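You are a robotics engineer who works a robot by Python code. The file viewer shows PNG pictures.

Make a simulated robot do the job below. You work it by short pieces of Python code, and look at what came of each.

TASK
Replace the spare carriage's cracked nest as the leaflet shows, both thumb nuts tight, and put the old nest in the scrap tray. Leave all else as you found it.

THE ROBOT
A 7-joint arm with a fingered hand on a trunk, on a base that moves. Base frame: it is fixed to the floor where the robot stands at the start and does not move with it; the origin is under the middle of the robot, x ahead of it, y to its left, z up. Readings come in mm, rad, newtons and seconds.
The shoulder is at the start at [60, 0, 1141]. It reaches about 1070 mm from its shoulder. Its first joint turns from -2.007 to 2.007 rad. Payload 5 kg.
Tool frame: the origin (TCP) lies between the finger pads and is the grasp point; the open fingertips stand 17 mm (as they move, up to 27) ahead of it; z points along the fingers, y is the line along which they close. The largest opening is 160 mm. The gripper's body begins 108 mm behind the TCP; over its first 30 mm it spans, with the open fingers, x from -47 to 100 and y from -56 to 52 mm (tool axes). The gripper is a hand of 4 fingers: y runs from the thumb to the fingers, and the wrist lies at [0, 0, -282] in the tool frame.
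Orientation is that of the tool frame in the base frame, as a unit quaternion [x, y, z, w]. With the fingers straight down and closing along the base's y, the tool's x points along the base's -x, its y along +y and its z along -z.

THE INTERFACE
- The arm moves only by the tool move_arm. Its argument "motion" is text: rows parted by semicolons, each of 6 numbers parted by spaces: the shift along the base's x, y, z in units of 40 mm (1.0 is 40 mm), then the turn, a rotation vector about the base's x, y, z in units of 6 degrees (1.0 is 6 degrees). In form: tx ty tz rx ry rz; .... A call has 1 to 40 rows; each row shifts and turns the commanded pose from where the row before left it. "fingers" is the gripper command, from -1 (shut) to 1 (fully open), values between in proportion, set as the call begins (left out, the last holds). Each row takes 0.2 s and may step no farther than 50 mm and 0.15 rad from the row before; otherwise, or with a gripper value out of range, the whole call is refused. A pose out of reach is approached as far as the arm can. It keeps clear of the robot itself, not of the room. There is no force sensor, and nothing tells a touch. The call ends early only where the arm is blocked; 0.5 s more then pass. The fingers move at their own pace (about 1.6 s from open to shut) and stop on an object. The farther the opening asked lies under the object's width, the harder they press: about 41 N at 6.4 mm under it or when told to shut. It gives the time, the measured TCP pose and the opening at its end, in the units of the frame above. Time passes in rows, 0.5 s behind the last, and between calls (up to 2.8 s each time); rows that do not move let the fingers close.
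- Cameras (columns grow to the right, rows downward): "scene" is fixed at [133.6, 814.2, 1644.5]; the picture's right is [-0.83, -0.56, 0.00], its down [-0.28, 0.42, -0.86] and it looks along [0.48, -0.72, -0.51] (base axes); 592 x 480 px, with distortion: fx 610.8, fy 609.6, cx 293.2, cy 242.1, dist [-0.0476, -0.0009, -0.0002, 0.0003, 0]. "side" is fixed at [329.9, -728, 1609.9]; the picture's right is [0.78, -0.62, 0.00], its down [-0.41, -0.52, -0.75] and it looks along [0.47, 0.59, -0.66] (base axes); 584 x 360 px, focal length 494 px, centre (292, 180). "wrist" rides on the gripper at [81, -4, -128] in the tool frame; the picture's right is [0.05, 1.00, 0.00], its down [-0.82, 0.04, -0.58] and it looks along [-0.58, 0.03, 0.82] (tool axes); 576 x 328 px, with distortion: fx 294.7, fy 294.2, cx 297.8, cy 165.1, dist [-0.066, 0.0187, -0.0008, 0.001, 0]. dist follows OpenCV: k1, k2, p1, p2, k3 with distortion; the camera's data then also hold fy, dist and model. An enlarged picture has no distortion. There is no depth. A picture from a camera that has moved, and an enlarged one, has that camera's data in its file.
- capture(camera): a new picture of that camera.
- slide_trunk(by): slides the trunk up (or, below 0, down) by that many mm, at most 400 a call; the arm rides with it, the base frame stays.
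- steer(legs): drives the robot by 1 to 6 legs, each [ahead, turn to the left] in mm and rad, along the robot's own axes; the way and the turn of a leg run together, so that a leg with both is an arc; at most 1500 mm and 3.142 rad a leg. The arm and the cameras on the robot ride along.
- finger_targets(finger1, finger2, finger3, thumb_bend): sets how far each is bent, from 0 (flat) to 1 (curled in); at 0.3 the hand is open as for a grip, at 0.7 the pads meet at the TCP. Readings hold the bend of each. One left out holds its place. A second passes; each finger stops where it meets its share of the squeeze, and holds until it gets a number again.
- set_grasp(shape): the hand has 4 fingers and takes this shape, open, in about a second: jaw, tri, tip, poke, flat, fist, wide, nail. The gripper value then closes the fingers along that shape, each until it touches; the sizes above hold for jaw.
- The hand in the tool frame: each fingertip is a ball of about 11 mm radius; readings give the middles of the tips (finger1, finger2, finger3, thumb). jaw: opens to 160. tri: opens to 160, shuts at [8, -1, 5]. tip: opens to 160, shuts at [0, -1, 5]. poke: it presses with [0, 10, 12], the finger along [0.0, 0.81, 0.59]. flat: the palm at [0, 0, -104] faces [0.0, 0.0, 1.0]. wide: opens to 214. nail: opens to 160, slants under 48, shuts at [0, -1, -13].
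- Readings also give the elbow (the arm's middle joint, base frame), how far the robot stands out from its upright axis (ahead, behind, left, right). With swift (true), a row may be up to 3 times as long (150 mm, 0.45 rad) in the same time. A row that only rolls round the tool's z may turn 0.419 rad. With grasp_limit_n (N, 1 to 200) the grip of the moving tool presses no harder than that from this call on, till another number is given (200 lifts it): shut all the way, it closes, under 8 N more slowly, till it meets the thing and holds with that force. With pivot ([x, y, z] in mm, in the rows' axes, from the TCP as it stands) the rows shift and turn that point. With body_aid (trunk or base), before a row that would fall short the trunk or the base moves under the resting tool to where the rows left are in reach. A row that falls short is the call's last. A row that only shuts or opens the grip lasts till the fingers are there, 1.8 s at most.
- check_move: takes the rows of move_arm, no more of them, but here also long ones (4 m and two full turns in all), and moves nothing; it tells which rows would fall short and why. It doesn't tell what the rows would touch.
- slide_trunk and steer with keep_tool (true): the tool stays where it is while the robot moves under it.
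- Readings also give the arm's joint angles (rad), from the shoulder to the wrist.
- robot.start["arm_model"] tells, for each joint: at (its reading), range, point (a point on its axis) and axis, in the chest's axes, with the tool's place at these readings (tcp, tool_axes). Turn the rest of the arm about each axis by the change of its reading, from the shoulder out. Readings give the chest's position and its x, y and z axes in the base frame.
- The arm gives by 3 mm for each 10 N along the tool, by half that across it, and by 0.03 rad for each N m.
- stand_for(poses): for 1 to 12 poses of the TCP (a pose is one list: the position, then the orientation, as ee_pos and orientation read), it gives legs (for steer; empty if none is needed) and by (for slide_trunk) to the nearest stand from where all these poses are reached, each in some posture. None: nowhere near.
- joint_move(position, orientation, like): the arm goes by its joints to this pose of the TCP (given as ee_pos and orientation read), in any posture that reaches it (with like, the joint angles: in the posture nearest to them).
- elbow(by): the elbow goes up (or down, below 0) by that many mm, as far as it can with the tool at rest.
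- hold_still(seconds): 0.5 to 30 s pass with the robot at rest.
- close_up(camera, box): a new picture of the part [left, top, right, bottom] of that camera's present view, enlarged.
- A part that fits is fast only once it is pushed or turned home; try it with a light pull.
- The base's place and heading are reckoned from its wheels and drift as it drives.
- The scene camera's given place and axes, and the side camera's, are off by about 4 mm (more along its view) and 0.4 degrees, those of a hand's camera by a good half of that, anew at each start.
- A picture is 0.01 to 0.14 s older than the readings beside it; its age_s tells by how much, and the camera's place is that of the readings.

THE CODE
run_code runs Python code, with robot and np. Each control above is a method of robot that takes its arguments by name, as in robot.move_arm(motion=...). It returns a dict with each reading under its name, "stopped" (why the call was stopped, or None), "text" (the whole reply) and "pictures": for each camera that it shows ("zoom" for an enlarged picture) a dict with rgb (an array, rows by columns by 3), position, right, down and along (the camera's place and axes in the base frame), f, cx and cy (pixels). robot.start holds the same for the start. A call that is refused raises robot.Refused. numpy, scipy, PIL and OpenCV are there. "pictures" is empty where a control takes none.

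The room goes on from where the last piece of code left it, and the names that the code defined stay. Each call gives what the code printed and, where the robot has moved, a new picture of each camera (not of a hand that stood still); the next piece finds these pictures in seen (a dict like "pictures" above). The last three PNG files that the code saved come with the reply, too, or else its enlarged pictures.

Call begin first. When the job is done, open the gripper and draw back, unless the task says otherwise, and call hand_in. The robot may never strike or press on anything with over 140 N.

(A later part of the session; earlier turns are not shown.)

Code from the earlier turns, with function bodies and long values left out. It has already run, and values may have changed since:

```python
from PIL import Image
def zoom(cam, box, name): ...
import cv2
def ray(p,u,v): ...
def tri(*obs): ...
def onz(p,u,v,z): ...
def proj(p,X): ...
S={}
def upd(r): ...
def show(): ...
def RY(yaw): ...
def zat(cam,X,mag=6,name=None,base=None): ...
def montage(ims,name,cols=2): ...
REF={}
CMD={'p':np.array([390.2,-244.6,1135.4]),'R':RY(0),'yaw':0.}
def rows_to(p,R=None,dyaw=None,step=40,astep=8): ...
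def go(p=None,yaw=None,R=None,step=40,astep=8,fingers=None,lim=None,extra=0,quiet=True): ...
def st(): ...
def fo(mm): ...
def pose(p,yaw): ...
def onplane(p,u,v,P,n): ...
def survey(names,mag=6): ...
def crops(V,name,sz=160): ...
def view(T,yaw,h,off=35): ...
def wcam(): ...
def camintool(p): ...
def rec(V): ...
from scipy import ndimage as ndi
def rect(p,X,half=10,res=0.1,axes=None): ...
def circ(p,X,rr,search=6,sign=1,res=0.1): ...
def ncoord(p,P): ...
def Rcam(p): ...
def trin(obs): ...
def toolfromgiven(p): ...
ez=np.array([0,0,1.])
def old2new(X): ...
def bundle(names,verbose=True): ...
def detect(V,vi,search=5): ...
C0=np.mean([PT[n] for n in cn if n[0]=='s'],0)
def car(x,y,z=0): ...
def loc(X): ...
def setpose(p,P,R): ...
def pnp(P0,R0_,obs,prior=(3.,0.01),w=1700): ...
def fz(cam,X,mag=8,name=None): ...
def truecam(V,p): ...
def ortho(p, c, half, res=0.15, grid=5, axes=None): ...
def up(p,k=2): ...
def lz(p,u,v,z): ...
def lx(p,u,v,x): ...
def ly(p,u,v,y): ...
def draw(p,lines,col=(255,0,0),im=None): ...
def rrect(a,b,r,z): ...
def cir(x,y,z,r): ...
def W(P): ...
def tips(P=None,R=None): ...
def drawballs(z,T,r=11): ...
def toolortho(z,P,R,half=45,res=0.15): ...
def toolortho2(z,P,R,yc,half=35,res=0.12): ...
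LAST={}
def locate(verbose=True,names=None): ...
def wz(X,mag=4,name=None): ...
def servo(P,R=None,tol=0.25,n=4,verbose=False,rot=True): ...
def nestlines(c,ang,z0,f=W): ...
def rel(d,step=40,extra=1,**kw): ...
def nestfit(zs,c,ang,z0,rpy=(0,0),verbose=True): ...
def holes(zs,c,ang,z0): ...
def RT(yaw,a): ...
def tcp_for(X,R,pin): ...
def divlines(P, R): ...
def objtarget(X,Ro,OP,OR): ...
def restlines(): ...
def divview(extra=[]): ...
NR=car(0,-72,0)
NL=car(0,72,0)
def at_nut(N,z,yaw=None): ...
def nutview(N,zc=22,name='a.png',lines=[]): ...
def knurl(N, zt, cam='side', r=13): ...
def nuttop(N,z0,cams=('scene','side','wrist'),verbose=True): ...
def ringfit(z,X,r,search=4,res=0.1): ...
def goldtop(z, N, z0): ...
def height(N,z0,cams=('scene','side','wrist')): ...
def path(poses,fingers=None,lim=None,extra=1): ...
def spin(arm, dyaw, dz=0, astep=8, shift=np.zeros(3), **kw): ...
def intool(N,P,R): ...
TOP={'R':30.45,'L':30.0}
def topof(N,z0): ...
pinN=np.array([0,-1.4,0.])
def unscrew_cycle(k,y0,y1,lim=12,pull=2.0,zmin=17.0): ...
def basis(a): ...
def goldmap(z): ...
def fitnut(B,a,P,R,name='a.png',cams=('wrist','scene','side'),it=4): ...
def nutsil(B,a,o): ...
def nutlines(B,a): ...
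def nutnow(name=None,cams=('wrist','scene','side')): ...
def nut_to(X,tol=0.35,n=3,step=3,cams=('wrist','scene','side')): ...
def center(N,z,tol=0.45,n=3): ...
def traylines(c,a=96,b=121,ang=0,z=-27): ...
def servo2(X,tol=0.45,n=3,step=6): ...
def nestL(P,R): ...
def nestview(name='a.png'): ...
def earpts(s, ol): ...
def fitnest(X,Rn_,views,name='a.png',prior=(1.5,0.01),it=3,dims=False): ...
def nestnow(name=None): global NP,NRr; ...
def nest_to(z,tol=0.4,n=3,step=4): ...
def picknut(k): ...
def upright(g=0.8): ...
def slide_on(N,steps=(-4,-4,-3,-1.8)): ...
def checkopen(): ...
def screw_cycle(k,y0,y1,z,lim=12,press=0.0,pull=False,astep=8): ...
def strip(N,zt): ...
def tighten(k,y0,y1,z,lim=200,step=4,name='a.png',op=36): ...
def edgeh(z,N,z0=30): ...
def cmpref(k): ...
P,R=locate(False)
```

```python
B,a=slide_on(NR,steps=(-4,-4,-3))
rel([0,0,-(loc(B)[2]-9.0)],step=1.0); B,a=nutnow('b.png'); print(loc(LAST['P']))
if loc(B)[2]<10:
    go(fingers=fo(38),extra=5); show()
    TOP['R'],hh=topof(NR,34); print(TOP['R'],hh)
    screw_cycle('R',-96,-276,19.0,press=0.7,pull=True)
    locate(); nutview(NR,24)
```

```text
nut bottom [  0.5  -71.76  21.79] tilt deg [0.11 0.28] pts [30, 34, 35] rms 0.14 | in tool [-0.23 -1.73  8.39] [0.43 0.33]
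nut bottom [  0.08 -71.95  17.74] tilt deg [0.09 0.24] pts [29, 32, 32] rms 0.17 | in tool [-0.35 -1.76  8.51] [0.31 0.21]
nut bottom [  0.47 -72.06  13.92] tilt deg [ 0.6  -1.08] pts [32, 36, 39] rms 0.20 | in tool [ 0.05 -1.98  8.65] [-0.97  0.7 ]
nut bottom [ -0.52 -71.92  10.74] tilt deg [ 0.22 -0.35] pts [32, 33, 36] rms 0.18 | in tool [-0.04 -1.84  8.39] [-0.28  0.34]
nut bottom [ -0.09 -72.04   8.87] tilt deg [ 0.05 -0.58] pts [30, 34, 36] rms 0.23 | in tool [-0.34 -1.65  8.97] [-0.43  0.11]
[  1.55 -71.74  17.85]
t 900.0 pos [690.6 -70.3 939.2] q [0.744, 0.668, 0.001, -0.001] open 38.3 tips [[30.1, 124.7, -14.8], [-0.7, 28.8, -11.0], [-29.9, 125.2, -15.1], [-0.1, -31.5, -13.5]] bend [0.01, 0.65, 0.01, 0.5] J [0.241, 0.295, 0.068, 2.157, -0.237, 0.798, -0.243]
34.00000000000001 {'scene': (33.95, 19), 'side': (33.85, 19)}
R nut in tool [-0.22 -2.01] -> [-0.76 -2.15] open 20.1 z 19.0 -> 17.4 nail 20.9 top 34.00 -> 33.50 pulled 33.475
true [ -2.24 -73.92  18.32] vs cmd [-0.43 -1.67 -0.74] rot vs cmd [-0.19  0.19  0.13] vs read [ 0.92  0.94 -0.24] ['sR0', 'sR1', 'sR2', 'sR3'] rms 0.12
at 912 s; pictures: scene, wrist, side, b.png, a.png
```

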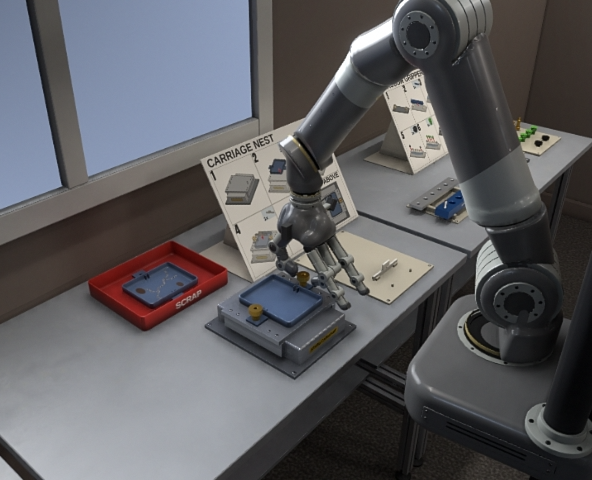

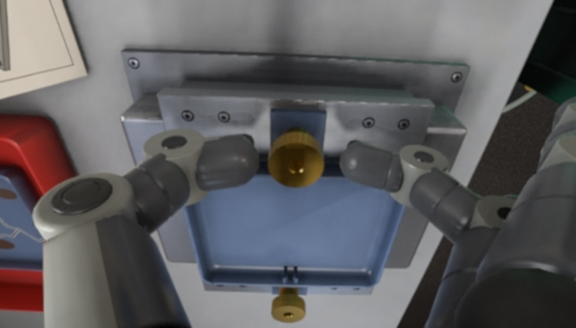

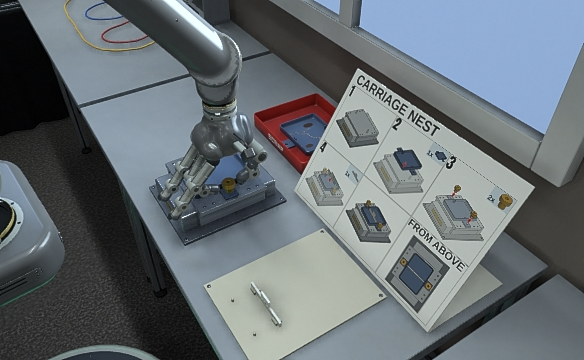

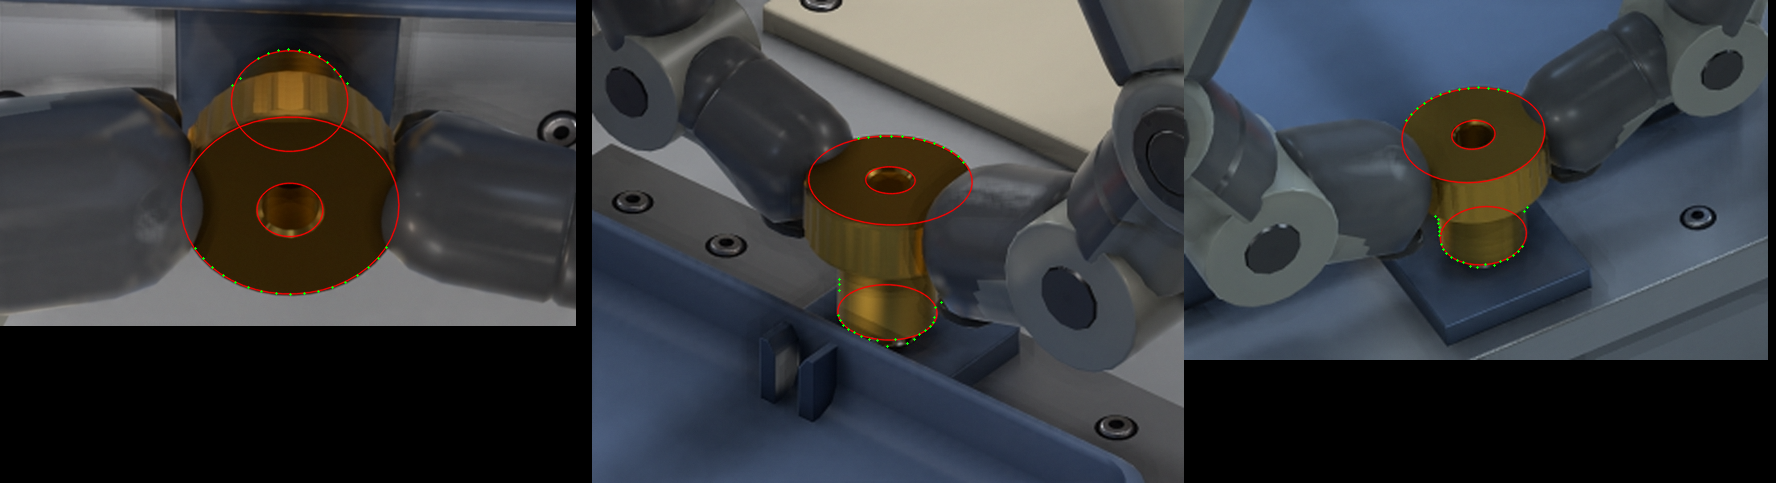

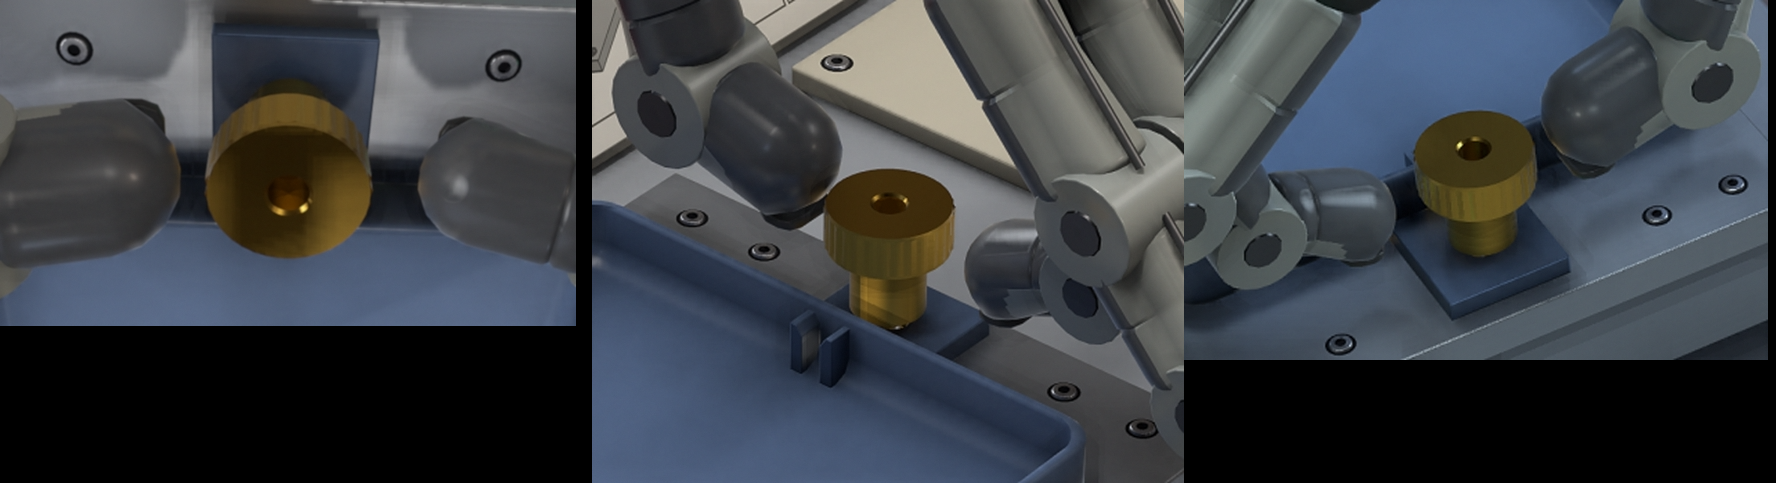

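```python
for i in range(7):
    if TOP['R']<30.25: break
    d=screw_cycle('R',-96,-276,17.7 if TOP['R']>32 else 17.1)
    if d<0.3: print('slow'); break
st(); locate(); nutview(NR,22)
```

```text
R nut in tool [-0.38 -1.59] -> [-0.37 -1.7 ] open 19.3 z 17.7 -> 18.1 nail 19.8 top 33.50 -> 32.98 pulled None
R nut in tool [-0.7  -1.66] -> [-0.92 -1.73] open 20.3 z 17.3 -> 16.4 nail 20.5 top 32.98 -> 32.51 pulled None
R nut in tool [-0.06 -2.16] -> [-0.66 -2.46] open 20.3 z 17.7 -> 17.0 nail 19.9 top 32.51 -> 31.98 pulled None
R nut in tool [ 0.07 -1.61] -> [-0.33 -1.69] open 20.3 z 16.3 -> 15.9 nail 19.2 top 31.98 -> 31.49 pulled None
R nut in tool [ 0.47 -1.51] -> [ 0.1  -1.78] open 20.2 z 16.0 -> 16.0 nail 17.5 top 31.49 -> 30.99 pulled None
R nut in tool [-0.5  -1.27] -> [-0.83 -1.95] open 20.2 z 16.0 -> 16.2 nail 18.8 top 30.99 -> 30.52 pulled None
R nut in tool [ 0.46 -1.69] -> [-0.4  -1.73] open 19.0 z 16.7 -> 16.9 nail 18.6 top 30.52 -> 30.05 pulled None
t 1019.0 pos [688.2 -70.4 939.8] err [ 1.21 -0.57  0.99] yaw -276.0 aerr [-0.12 -0.06 -0.49] open 38.5 J [-0.504, 0.389, -0.775, 2.166, 0.187, 0.852, 2.487] roll [2.269, -6.283] chest [205.4, 0.1, 1141.3]
true [ -1.15 -73.18  16.84] vs cmd [ 0.97 -1.72  0.08] rot vs cmd [-0.13 -0.07 -0.46] vs read [-0.41  0.28 -0.34] ['sR0', 'sR1', 'sR2', 'sR3'] rms 0.08
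at 1019 s; pictures: scene, wrist, side, a.png
```

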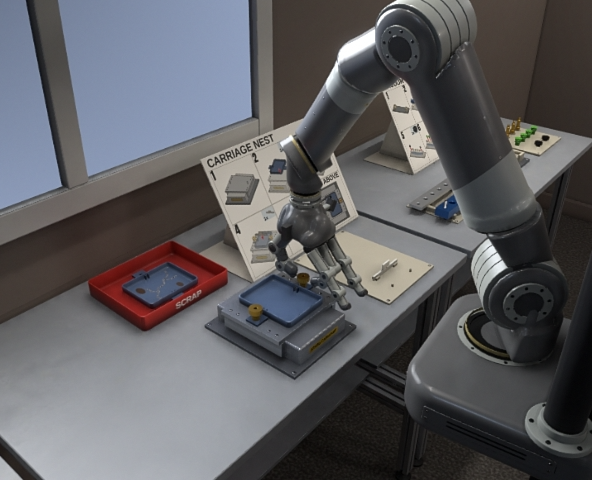

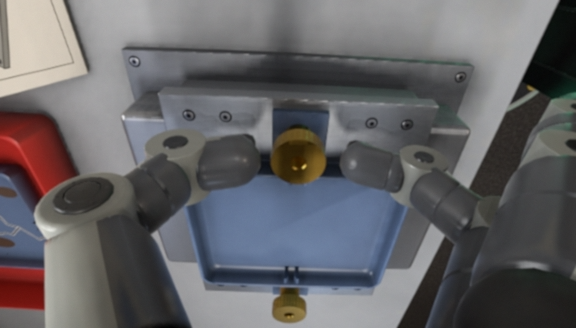

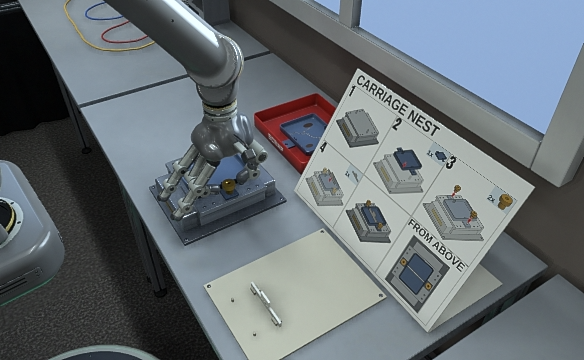

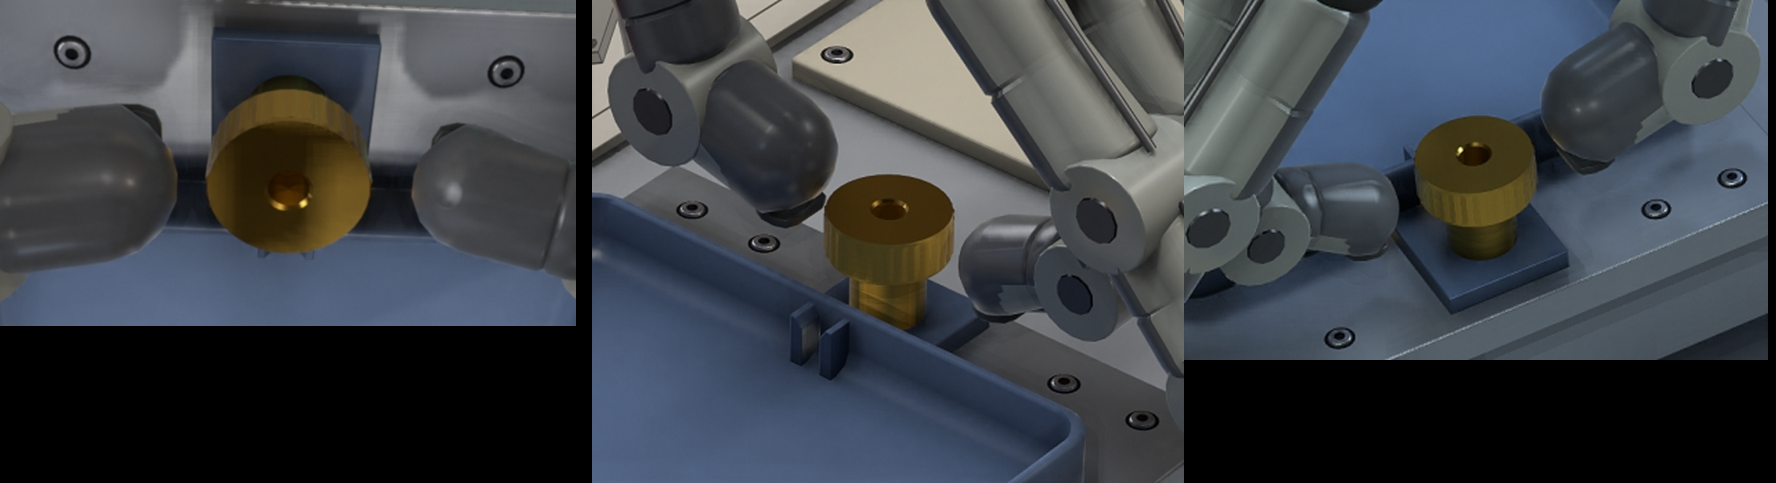

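```python
for i in range(3):
    tighten('R',-238,-278,16.0)
    print(edgeh(fz('scene',NR+ez*16,8),NR),edgeh(fz('side',NR+ez*16,8),NR))
print('start',edgeh(REF['nutR','scene'],NR),edgeh(REF['nutR','side'],NR))
```

```text
grip 18.1 [-0.5, 18.1, -12.9] [-0.5, -22.2, -14.9] [-0.33 -1.24] z 15.1
-238: 1.0/0.6 (x -0.3) | -242: -1.1/-1.1 (x -0.2) | -246: -5.2/-5.3 (x -0.3) | -250: -9.1/-8.5 (x -0.2) | -254: -13.1/-9.3 (x -0.3) | -258: -16.7/-12.9 (x -0.3) | -262: -21.3/-17.5 (x -0.3) | -266: -25.0/-22.8 (x -0.2) | -270: -29.6/-24.2 (x -0.2) | -274: -33.7/-29.3 (x -0.3) | -278: -37.1/-35.7 (x -0.3) | -278: -36.3/-32.6 (x -0.7)
top (30.0, {'scene': (29.95, 19), 'side': (29.85, 19)})
(30.027, 96) (30.08, 96)
grip 15.5 [-0.5, 17.4, -13.0] [0.2, -21.6, -14.9] [ 0.3  -1.47] z 15.6
-238: 3.7/3.9 (x 0.3) | -242: 1.6/3.3 (x 0.3) | -246: -1.8/-0.3 (x 0.4) | -250: -5.2/-4.0 (x 0.4) | -254: -9.0/-7.6 (x 0.5) | -258: -13.3/-10.2 (x 0.5) | -262: -17.1/-13.0 (x 0.5) | -266: -20.7/-16.8 (x 0.6) | -270: -24.6/-19.8 (x 0.5) | -274: -28.8/-23.9 (x 0.6) | -278: -32.0/-27.5 (x 0.4) | -278: -31.5/-25.5 (x 0.7)
top (29.975, {'scene': (29.95, 19), 'side': (29.8, 19)})
(29.994, 96) (30.048, 96)
grip 14.7 [-0.2, 16.0, -12.8] [-0.2, -20.4, -15.9] [-0.23 -1.78] z 15.8
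-238: 3.0/3.6 (x -0.2) | -242: 2.1/1.7 (x -0.2) | -246: 0.5/0.4 (x -0.2) | -250: -3.1/-2.8 (x -0.0) | -254: -7.5/-4.8 (x -0.1) | -258: -10.2/-8.0 (x -0.0) | -262: -13.8/-12.4 (x -0.1) | -266: -18.5/-15.4 (x 0.1) | -270: -22.1/-18.6 (x 0.0) | -274: -25.3/-22.4 (x -0.1) | -278: -28.9/-25.3 (x -0.1) | -278: -28.6/-26.5 (x 0.0)
top (29.950000000000003, {'scene': (29.9, 19), 'side': (29.8, 19)})
(29.958, 96) (30.021, 96)
start (30.104, 96) (30.084, 96)
at 1068 s; pictures: scene, wrist, side, a.png
```

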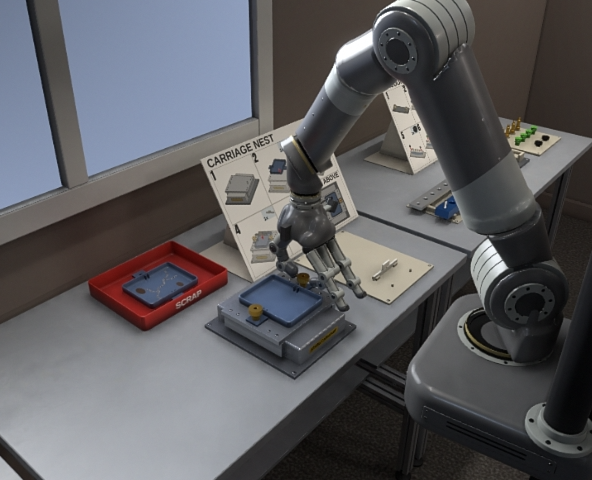

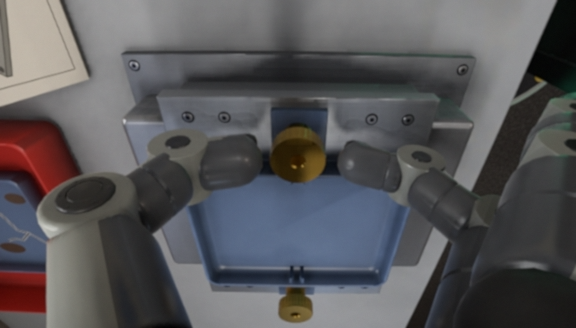

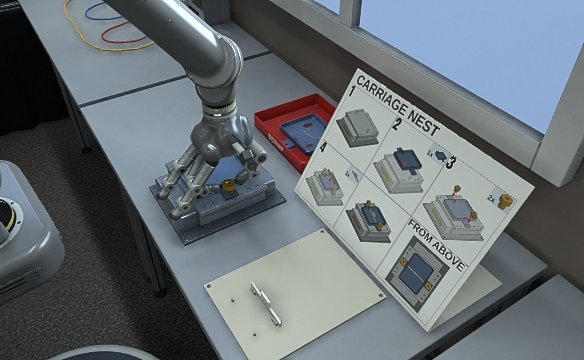

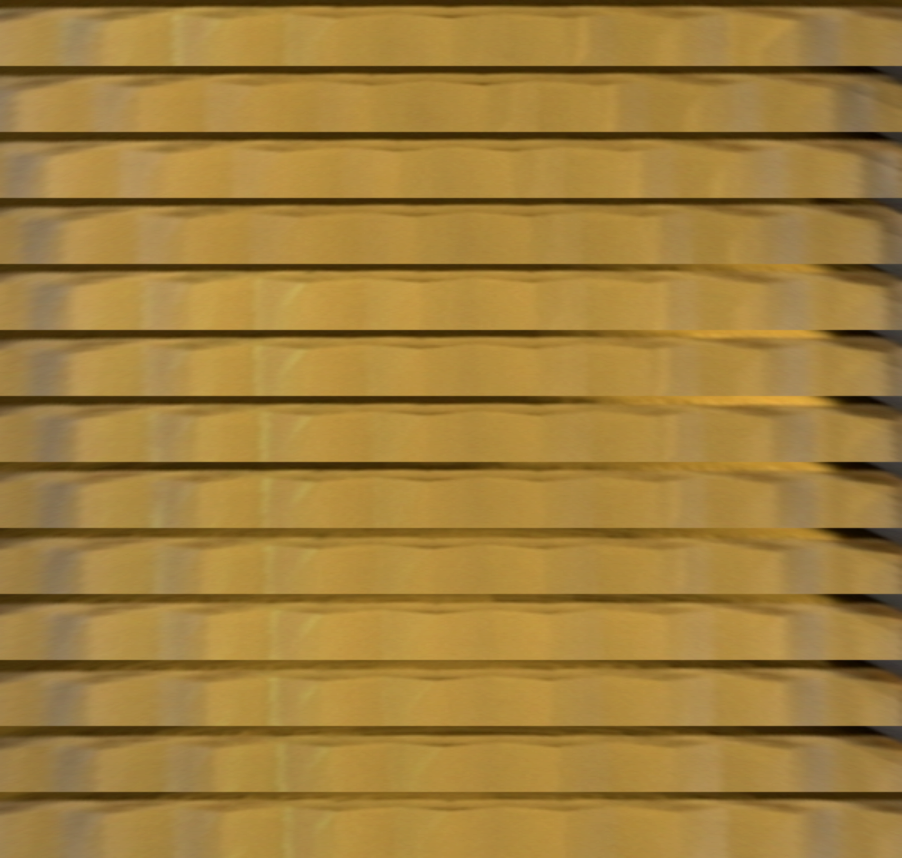

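```python
for i in range(2):
    tighten('R',-238,-278,15.8)
    print(edgeh(fz('scene',NR+ez*16,8),NR),edgeh(fz('side',NR+ez*16,8),NR))
```

```text
grip 16.6 [-0.4, 16.2, -13.0] [0.2, -21.9, -14.4] [ 0.09 -1.19] z 15.4
-238: 2.2/2.4 (x 0.1) | -242: 1.2/1.2 (x 0.1) | -246: 0.0/-0.1 (x 0.1) | -250: -3.3/-3.3 (x 0.1) | -254: -6.3/-6.2 (x -0.1) | -258: -10.3/-10.3 (x -0.1) | -262: -13.0/-12.8 (x -0.1) | -266: -16.4/-17.2 (x -0.0) | -270: -19.3/-20.8 (x -0.3) | -274: -23.2/-24.1 (x -0.3) | -278: -26.7/-27.8 (x -0.1) | -278: -25.7/-27.2 (x -0.2)
top (29.925, {'scene': (29.9, 19), 'side': (29.75, 19)})
(29.932, 96) (29.988, 96)
grip 14.0 [0.3, 16.1, -12.2] [-0.3, -21.0, -15.3] [-0.23 -1.75] z 14.6
-238: 2.9/1.9 (x -0.2) | -242: 2.6/2.7 (x -0.2) | -246: 1.9/2.5 (x -0.3) | -250: -0.9/-1.2 (x -0.2) | -254: -4.2/-3.4 (x -0.1) | -258: -7.4/-7.6 (x -0.2) | -262: -10.6/-10.0 (x -0.0) | -266: -15.7/-13.0 (x 0.1) | -270: -18.7/-16.4 (x 0.3) | -274: -22.4/-19.2 (x 0.2) | -278: -26.3/-22.6 (x 0.1) | -278: -25.2/-25.6 (x 0.3)
top (29.85, {'scene': (29.8, 19), 'side': (29.7, 19)})
(29.91, 96) (29.961, 96)
at 1102 s; pictures: scene, wrist, side, a.png
```

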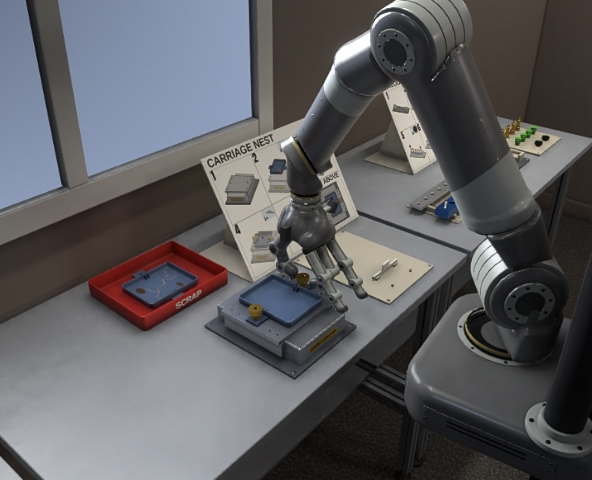

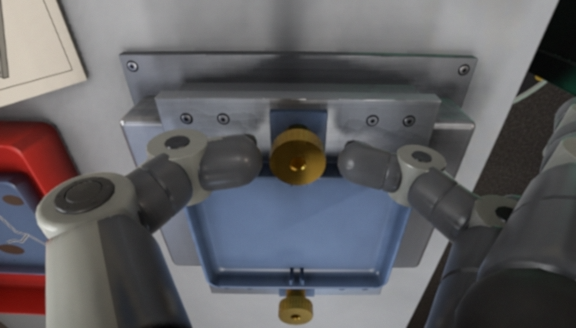

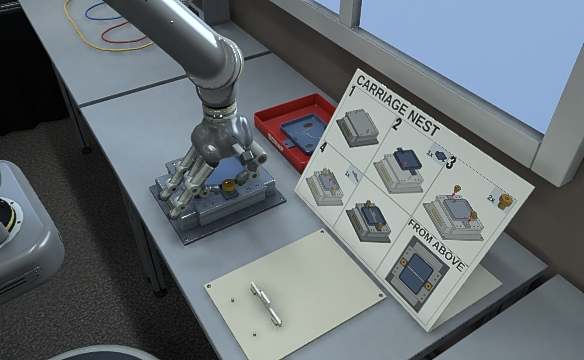

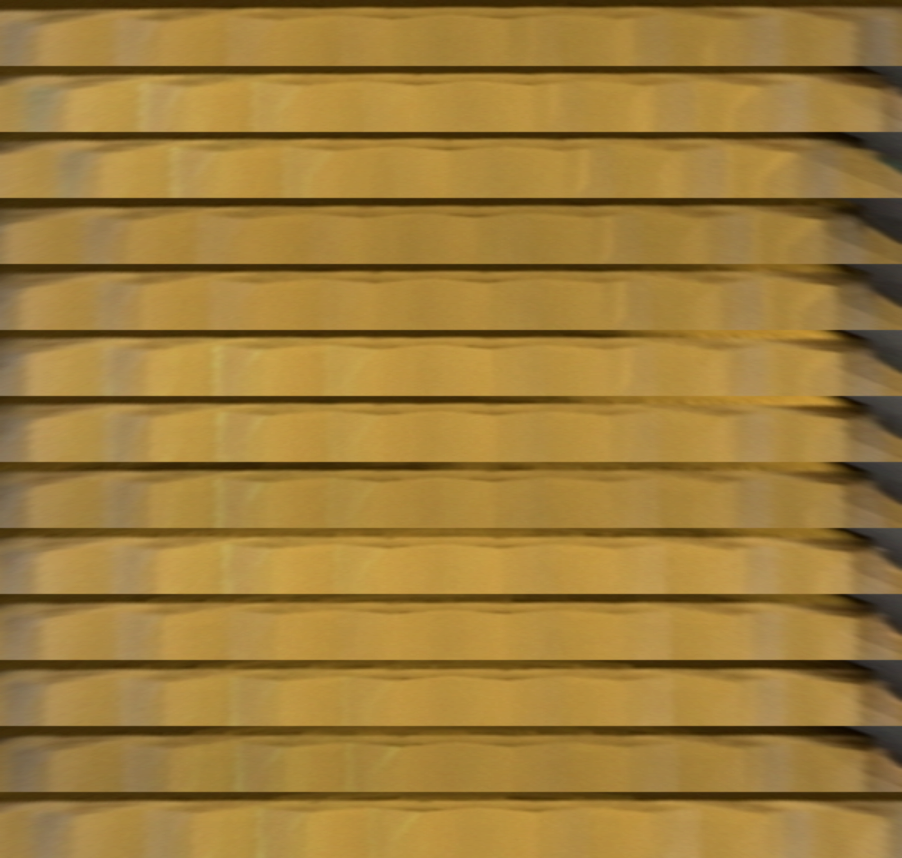

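```python
def tighten(k,y0,y1,z,lim=200,step=4,name='a.png',op=36):
    N=NR if k=='R' else NL
    checkopen(); P,R=locate(False)
    if abs(y0-CMD['yaw'])>1:
        if P[2]-C0[2]<23.5: go(CMD['p']+ez*(24.5-(P[2]-C0[2])),step=4,extra=0)
        spin(CMD['R'].apply(-pinN),y0-CMD['yaw'],astep=12)
    center(N,19,n=1); P,R,e=center(N,z,tol=0.35)
    im,ph0,_=strip(N,30); ims=[im]; tot=np.zeros(2); ph=np.array(ph0)
    ye=lambda R: np.degrees((R*CMD['R'].inv()).as_rotvec())[2]
    y00=ye(R)
    go(fingers=-1,lim=lim,extra=7); P,R=locate(False); print('grip',S['opening'],S['fingertips'][1],S['fingertips'][3],intool(N,P,R),'z %.1f'%(P[2]-C0[2]),'twist0 %.2f'%y00)
    n=int(round(abs(y1-y0)/step)); out=[]
    for i in range(n+2):
        if 0<i<=n: spin(P-N,(y1-y0)/n,astep=2,extra=1)
        if i==n+1: print('tips',S['fingertips'][1],S['fingertips'][3]); go(fingers=fo(op),extra=5)
        P,R=locate(False); im,p2,a0=strip(N,30); ims.append(im)
        dd=(np.array(p2)-ph+7)%12-7; tot+=dd; ph=np.array(p2)
        out.append('%.0f: %.1f/%.1f tw %.2f'%(CMD['yaw'],tot[0],tot[1],ye(R)))
    print(' | '.join(out))
    Image.fromarray(np.clip(cv2.resize(np.vstack(ims),None,fx=1.8,fy=1.5)*1.7,0,255).astype(np.uint8)).save(name)
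    print('height',edgeh(fz('scene',N+ez*16,8),N),edgeh(fz('side',N+ez*16,8),N))
tighten('R',-246,-278,15.8,lim=10)
```

```text
grip 20.2 [0.2, 19.3, -11.6] [-0.3, -25.1, -13.6] [-0.31 -2.13] z 15.9 twist0 -0.44
tips [0.2, 19.3, -11.6] [-0.3, -25.8, -14.2]
-246: -0.0/-0.3 tw -0.43 | -250: -0.1/-0.4 tw -0.52 | -254: 0.5/-1.0 tw -0.32 | -258: 0.1/0.3 tw -0.20 | -262: 0.2/-0.6 tw -0.27 | -266: 1.8/-0.9 tw -0.32 | -270: 0.4/-0.6 tw -0.34 | -274: 0.3/-0.1 tw -0.47 | -278: 0.1/0.1 tw -0.24 | -278: 0.4/-0.6 tw -0.43
height (29.903, 96) (29.964, 96)
at 1117 s; pictures: scene, wrist, side, a.png
```

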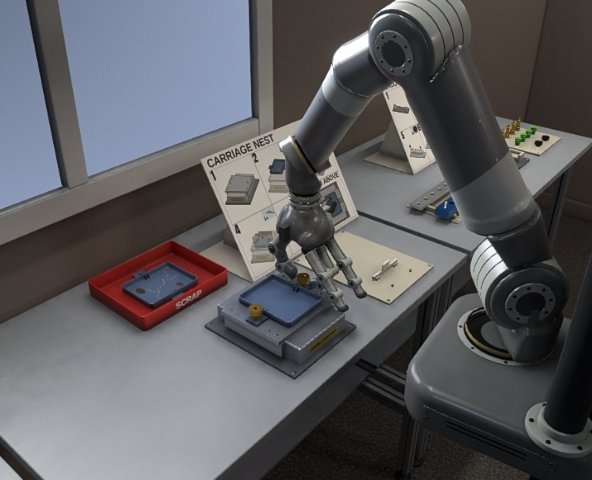

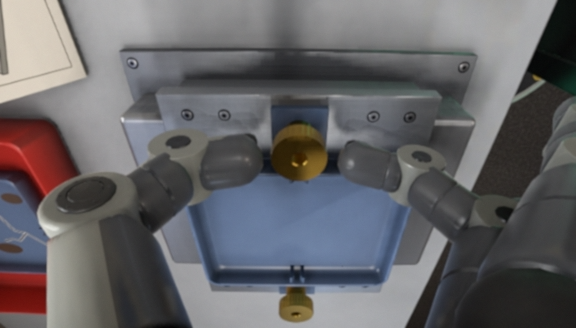

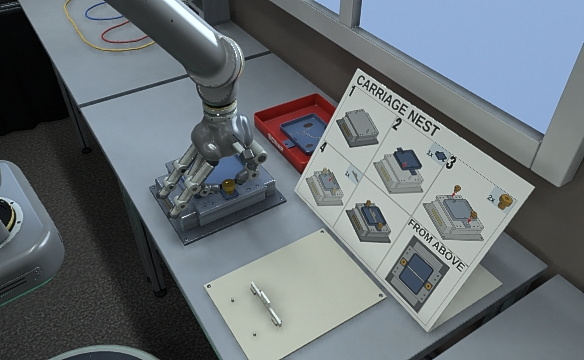

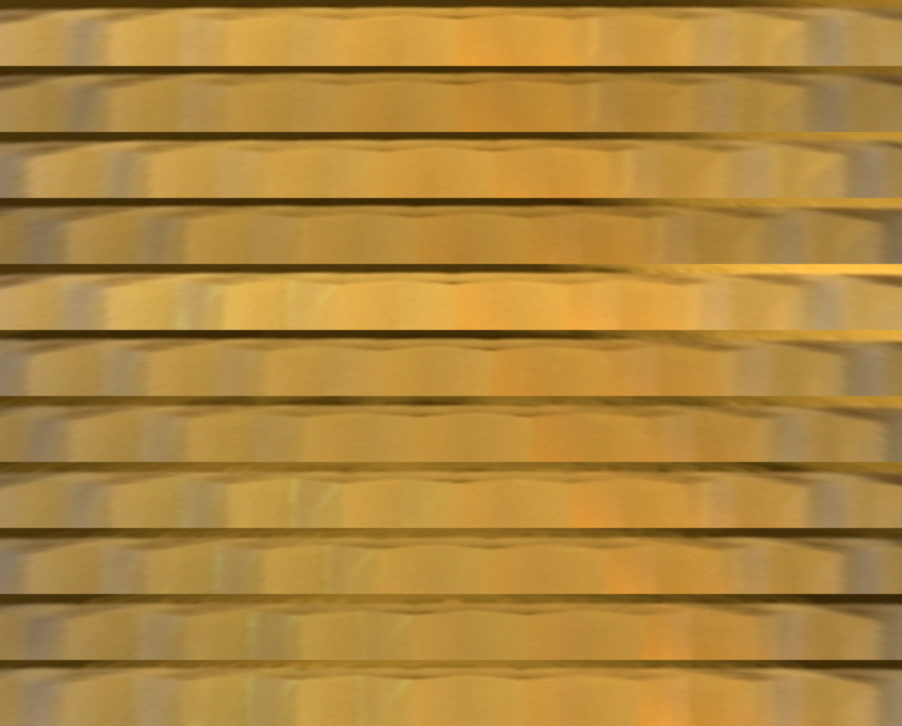

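```python
tighten('R',-246,-278,15.8,lim=22)
tighten('R',-238,-278,15.8,lim=200)
```

```text
grip 13.5 [-0.2, 14.7, -12.9] [-0.5, -20.6, -15.0] [ 0.45 -1.83] z 14.7 twist0 -0.57
tips [-0.6, 16.2, -12.9] [0.1, -20.3, -15.1]
-246: 0.2/-0.0 tw -0.50 | -250: -0.3/-0.2 tw -0.25 | -254: -0.7/-0.8 tw 0.11 | -258: -0.0/-0.2 tw -0.24 | -262: -0.0/0.1 tw -0.20 | -266: -0.6/0.2 tw 0.12 | -270: -0.2/0.9 tw 0.19 | -274: -0.1/-1.1 tw -0.03 | -278: 0.3/1.0 tw 0.06 | -278: 0.2/-0.7 tw -0.38
height (29.903, 96) (29.96, 96)
grip 14.1 [0.0, 16.1, -12.8] [-0.3, -21.4, -15.5] [ 0.49 -1.81] z 15.3 twist0 -0.56
tips [0.0, 16.1, -12.8] [0.7, -19.8, -14.7]
-238: 0.0/0.3 tw -0.61 | -242: 0.1/-0.6 tw -0.12 | -246: 0.5/0.4 tw -0.02 | -250: -3.0/-3.9 tw 0.33 | -254: -6.2/-5.2 tw 0.36 | -258: -9.5/-8.5 tw 0.50 | -262: -13.8/-11.8 tw 0.35 | -266: -15.3/-14.1 tw 0.48 | -270: -16.5/-14.5 tw -0.38 | -274: -16.9/-14.5 tw -0.09 | -278: -16.7/-15.3 tw 0.01 | -278: -17.2/-14.0 tw -0.58
height (29.886, 96) (29.941, 96)
at 1150 s; pictures: scene, wrist, side, a.png
```

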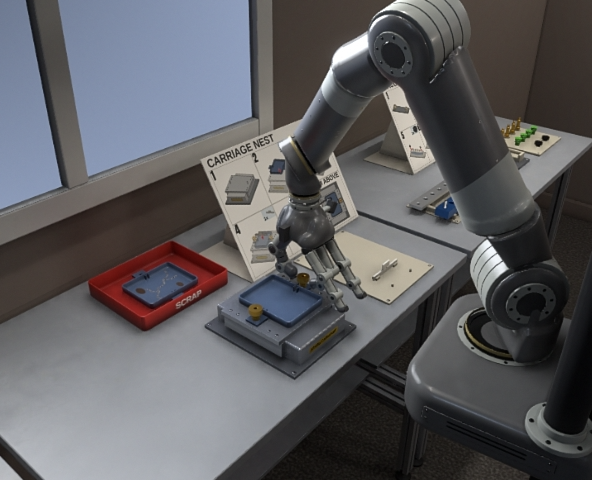

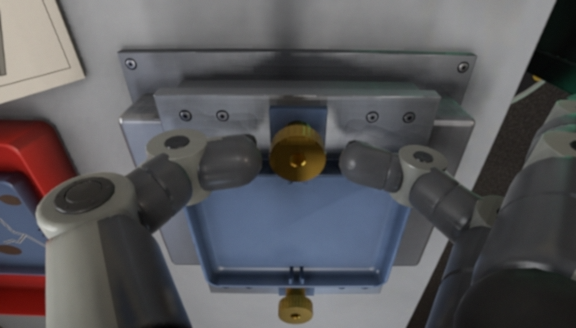

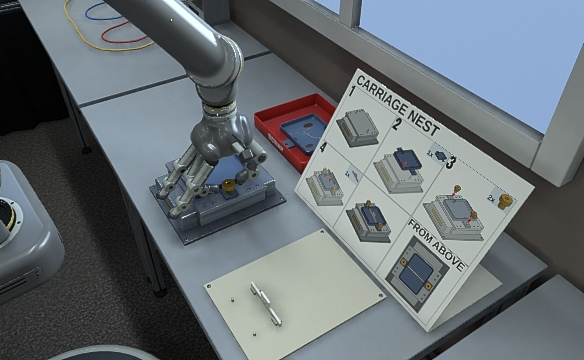

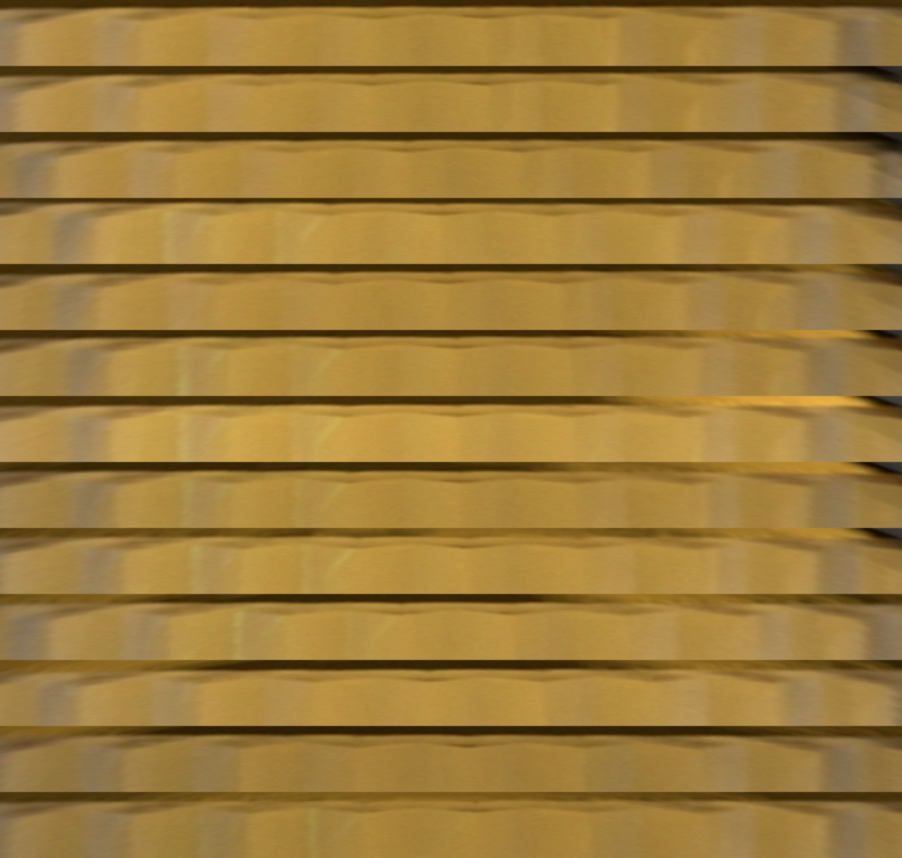

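```python
P,R=locate(False); CMD['p']=P.copy()
rel([0,0,20],step=5); rel([0,0,35],step=15)
go(car(0,0,72),yaw=-168,step=20,astep=10)
go(car(1.4,72,72),yaw=-60,step=20,astep=10,extra=1,quiet=False)
P,R=locate(); go(CMD['p']+at_nut(NL,36)-P,R=RY(CMD['yaw'])*R.inv()*CMD['R'],step=8,extra=1)
for i in range(3): tighten('L',-60,-100,15.8)
```

```text
Traceback (most recent call last):
  File "code91", line 4, in <module>
    go(car(0,0,72),yaw=-168,step=20,astep=10)
    ~~^^^^^^^^^^^^^^^^^^^^^^^^^^^^^^^^^^^^^^^
  File "code8", line 29, in go
    r=upd(robot.move_arm(motion=';'.join([row]*m+(['0 0 0 0 0 0']*extra if left==0 else [])),**kw))
          ~~~~~~~~~~~~~~^^^^^^^^^^^^^^^^^^^^^^^^^^^^^^^^^^^^^^^^^^^^^^^^^^^^^^^^^^^^^^^^^^^^^^^^^^
Refused: row 1 steps farther than a row can; nothing moved
at 1152 s; pictures: scene, wrist, side, 6423_zoom.png, 6424_zoom.png, 6425_zoom.png
```

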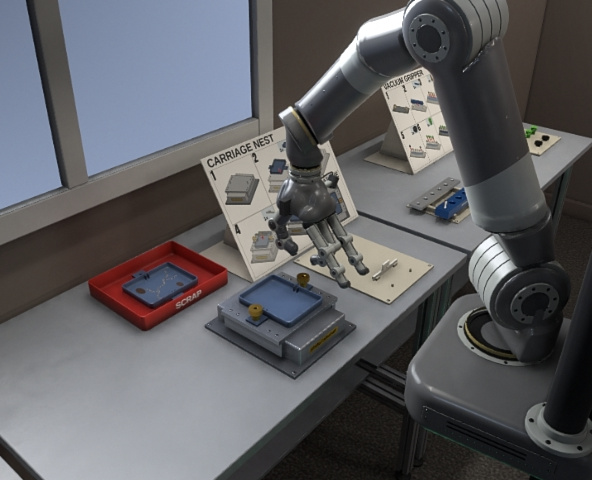

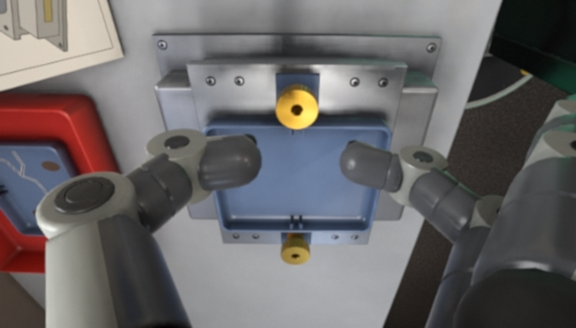

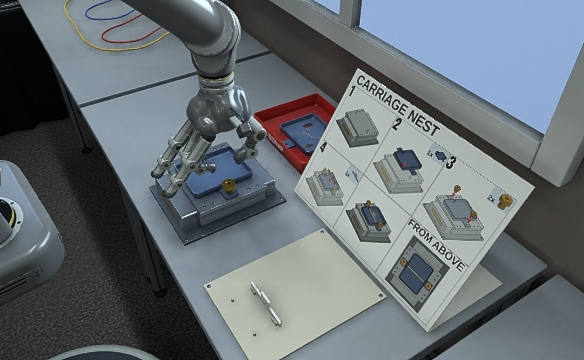

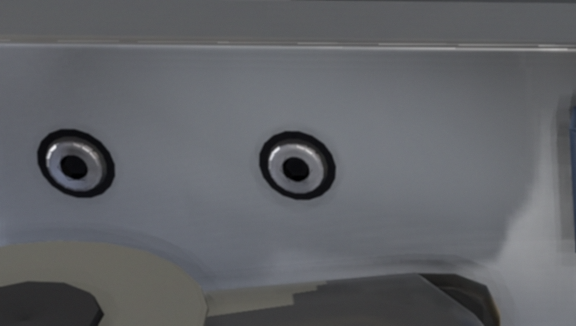

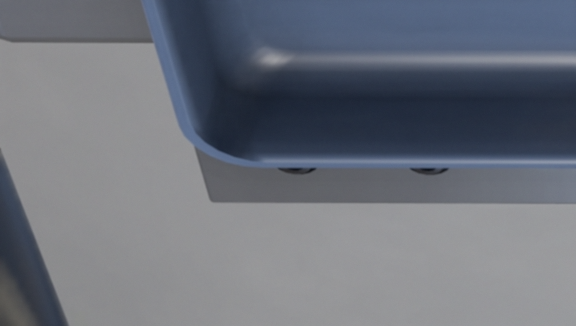

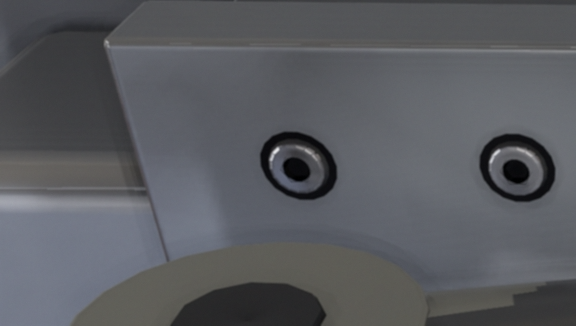

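```python
go(car(0,0,72),yaw=-168,step=20,astep=8)
go(car(1.4,72,72),yaw=-60,step=20,astep=8,extra=1,quiet=False)
P,R=locate(); go(CMD['p']+at_nut(NL,36)-P,R=RY(CMD['yaw'])*R.inv()*CMD['R'],step=8,extra=1)
for i in range(2): tighten('L',-60,-100,15.8)
```

```text
t 1158.9 pos [704.5  73.2 994.8] err [-0.79  0.69  0.75] yaw -60.0 aerr [-0.08 -0.41 -0.42] open 37.1 J [-0.305, 0.227, -0.168, 2.077, -0.215, 0.976, -0.665] roll [5.76, -2.443] chest [204.6, 0.3, 1142.0]
true [ 0.81 72.26 73.19] vs cmd [-0.59  0.26  1.19] rot vs cmd [-0.05 -0.34 -0.24] vs read [ 0.18 -0.12 -0.  ] ['sL0', 'sL1', 'sL2', 'sR2', 'sL3', 'sR3'] rms 0.06
grip 18.6 [0.5, 19.0, -13.0] [0.3, -23.2, -15.2] [ 0.35 -1.23] z 15.7 twist0 -0.54
tips [-0.2, 17.7, -11.9] [0.3, -23.2, -15.2]
-60: 0.2/0.1 tw -0.58 | -64: 0.0/-0.0 tw -0.40 | -68: -0.3/0.0 tw -0.43 | -72: -1.0/0.4 tw -0.06 | -76: -1.1/-1.8 tw -0.08 | -80: -4.5/-4.3 tw -0.05 | -84: -7.8/-7.5 tw 0.03 | -88: -11.4/-9.5 tw 0.12 | -92: -14.9/-15.4 tw 0.01 | -96: -18.6/-13.3 tw -0.11 | -100: -21.7/-15.9 tw 0.17 | -100: -21.0/-20.0 tw -0.33
height (29.996, 77) (29.938, 96)
grip 14.5 [0.4, 16.1, -13.5] [-0.2, -19.9, -15.0] [-0.22 -1.57] z 15.4 twist0 -0.47
tips [0.4, 16.1, -13.5] [-0.2, -19.9, -15.0]
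-60: 2.0/0.8 tw -0.61 | -64: 1.1/3.9 tw -0.33 | -68: 0.7/0.7 tw -0.24 | -72: -2.2/1.8 tw 0.16 | -76: -5.7/-5.0 tw -0.03 | -80: -8.9/-7.8 tw 0.17 | -84: -11.6/-13.1 tw 0.12 | -88: -15.3/-17.9 tw 0.07 | -92: -18.2/-13.0 tw 0.26 | -96: -20.9/-16.1 tw 0.41 | -100: -24.8/-21.3 tw 0.32 | -100: -24.8/-27.3 tw -0.61
height (29.953, 76) (29.904, 96)
at 1191 s; pictures: scene, wrist, side, a.png
```

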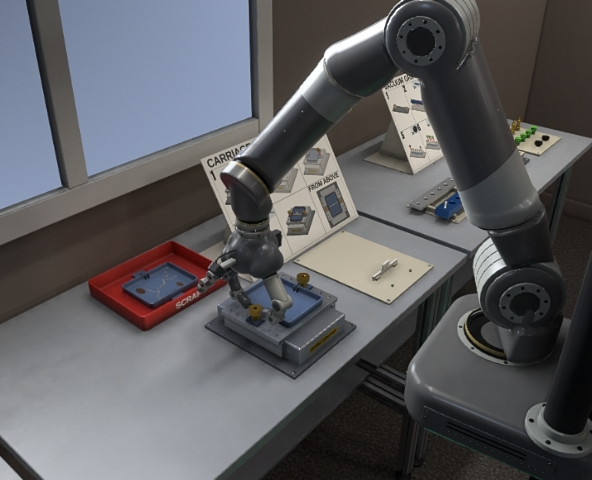

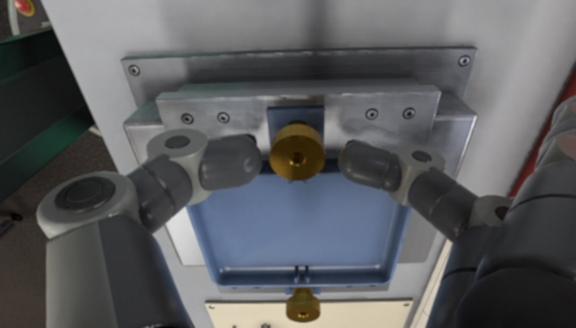

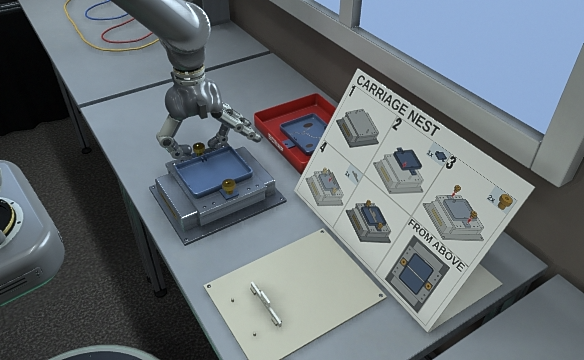

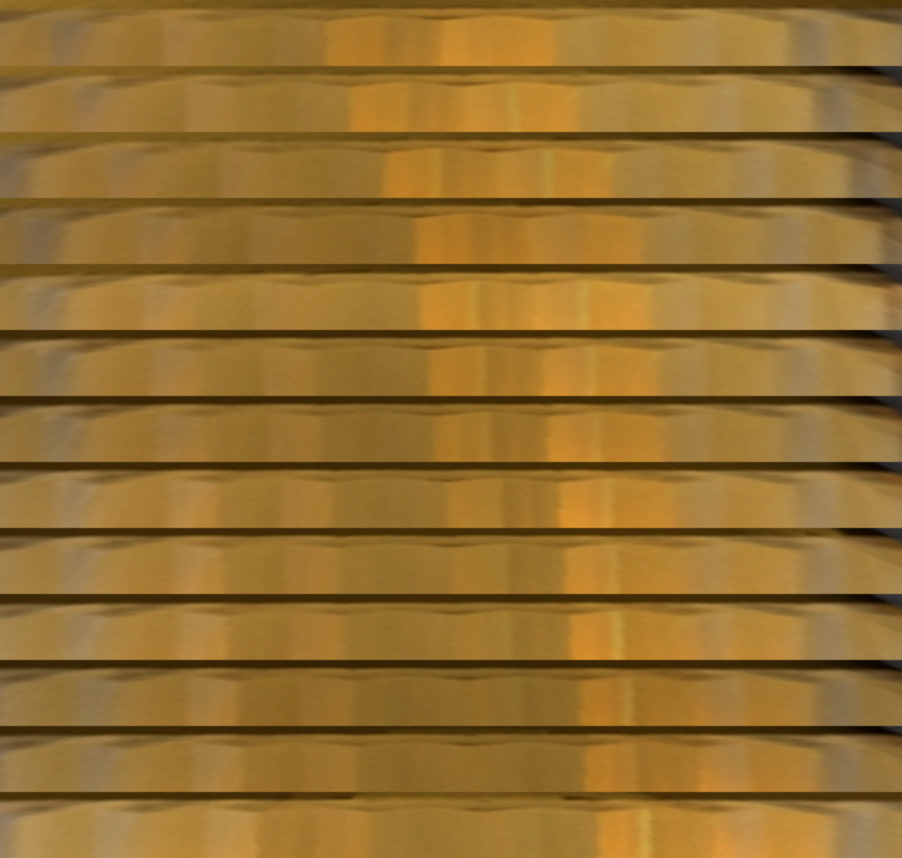

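```python
tighten('L',-60,-100,15.8)
```

```text
grip 18.1 [-0.3, 18.7, -12.0] [-0.1, -22.9, -15.5] [-0.08 -1.19] z 15.3 twist0 -0.60
tips [0.2, 18.0, -12.0] [-0.1, -22.9, -15.5]
-60: 0.0/-0.0 tw -0.66 | -64: -0.6/-1.5 tw -0.10 | -68: -1.6/-1.2 tw 0.08 | -72: -3.4/-3.6 tw 0.18 | -76: -6.6/-5.6 tw 0.45 | -80: -10.3/-9.1 tw 0.23 | -84: -14.3/-13.5 tw 0.40 | -88: -17.1/-16.1 tw 0.27 | -92: -16.7/-15.0 tw -0.10 | -96: -16.8/-15.4 tw 0.15 | -100: -16.8/-14.7 tw 0.13 | -100: -16.5/-14.7 tw -0.49
height (29.942, 77) (29.885, 96)
at 1208 s; pictures: scene, wrist, side, a.png
```

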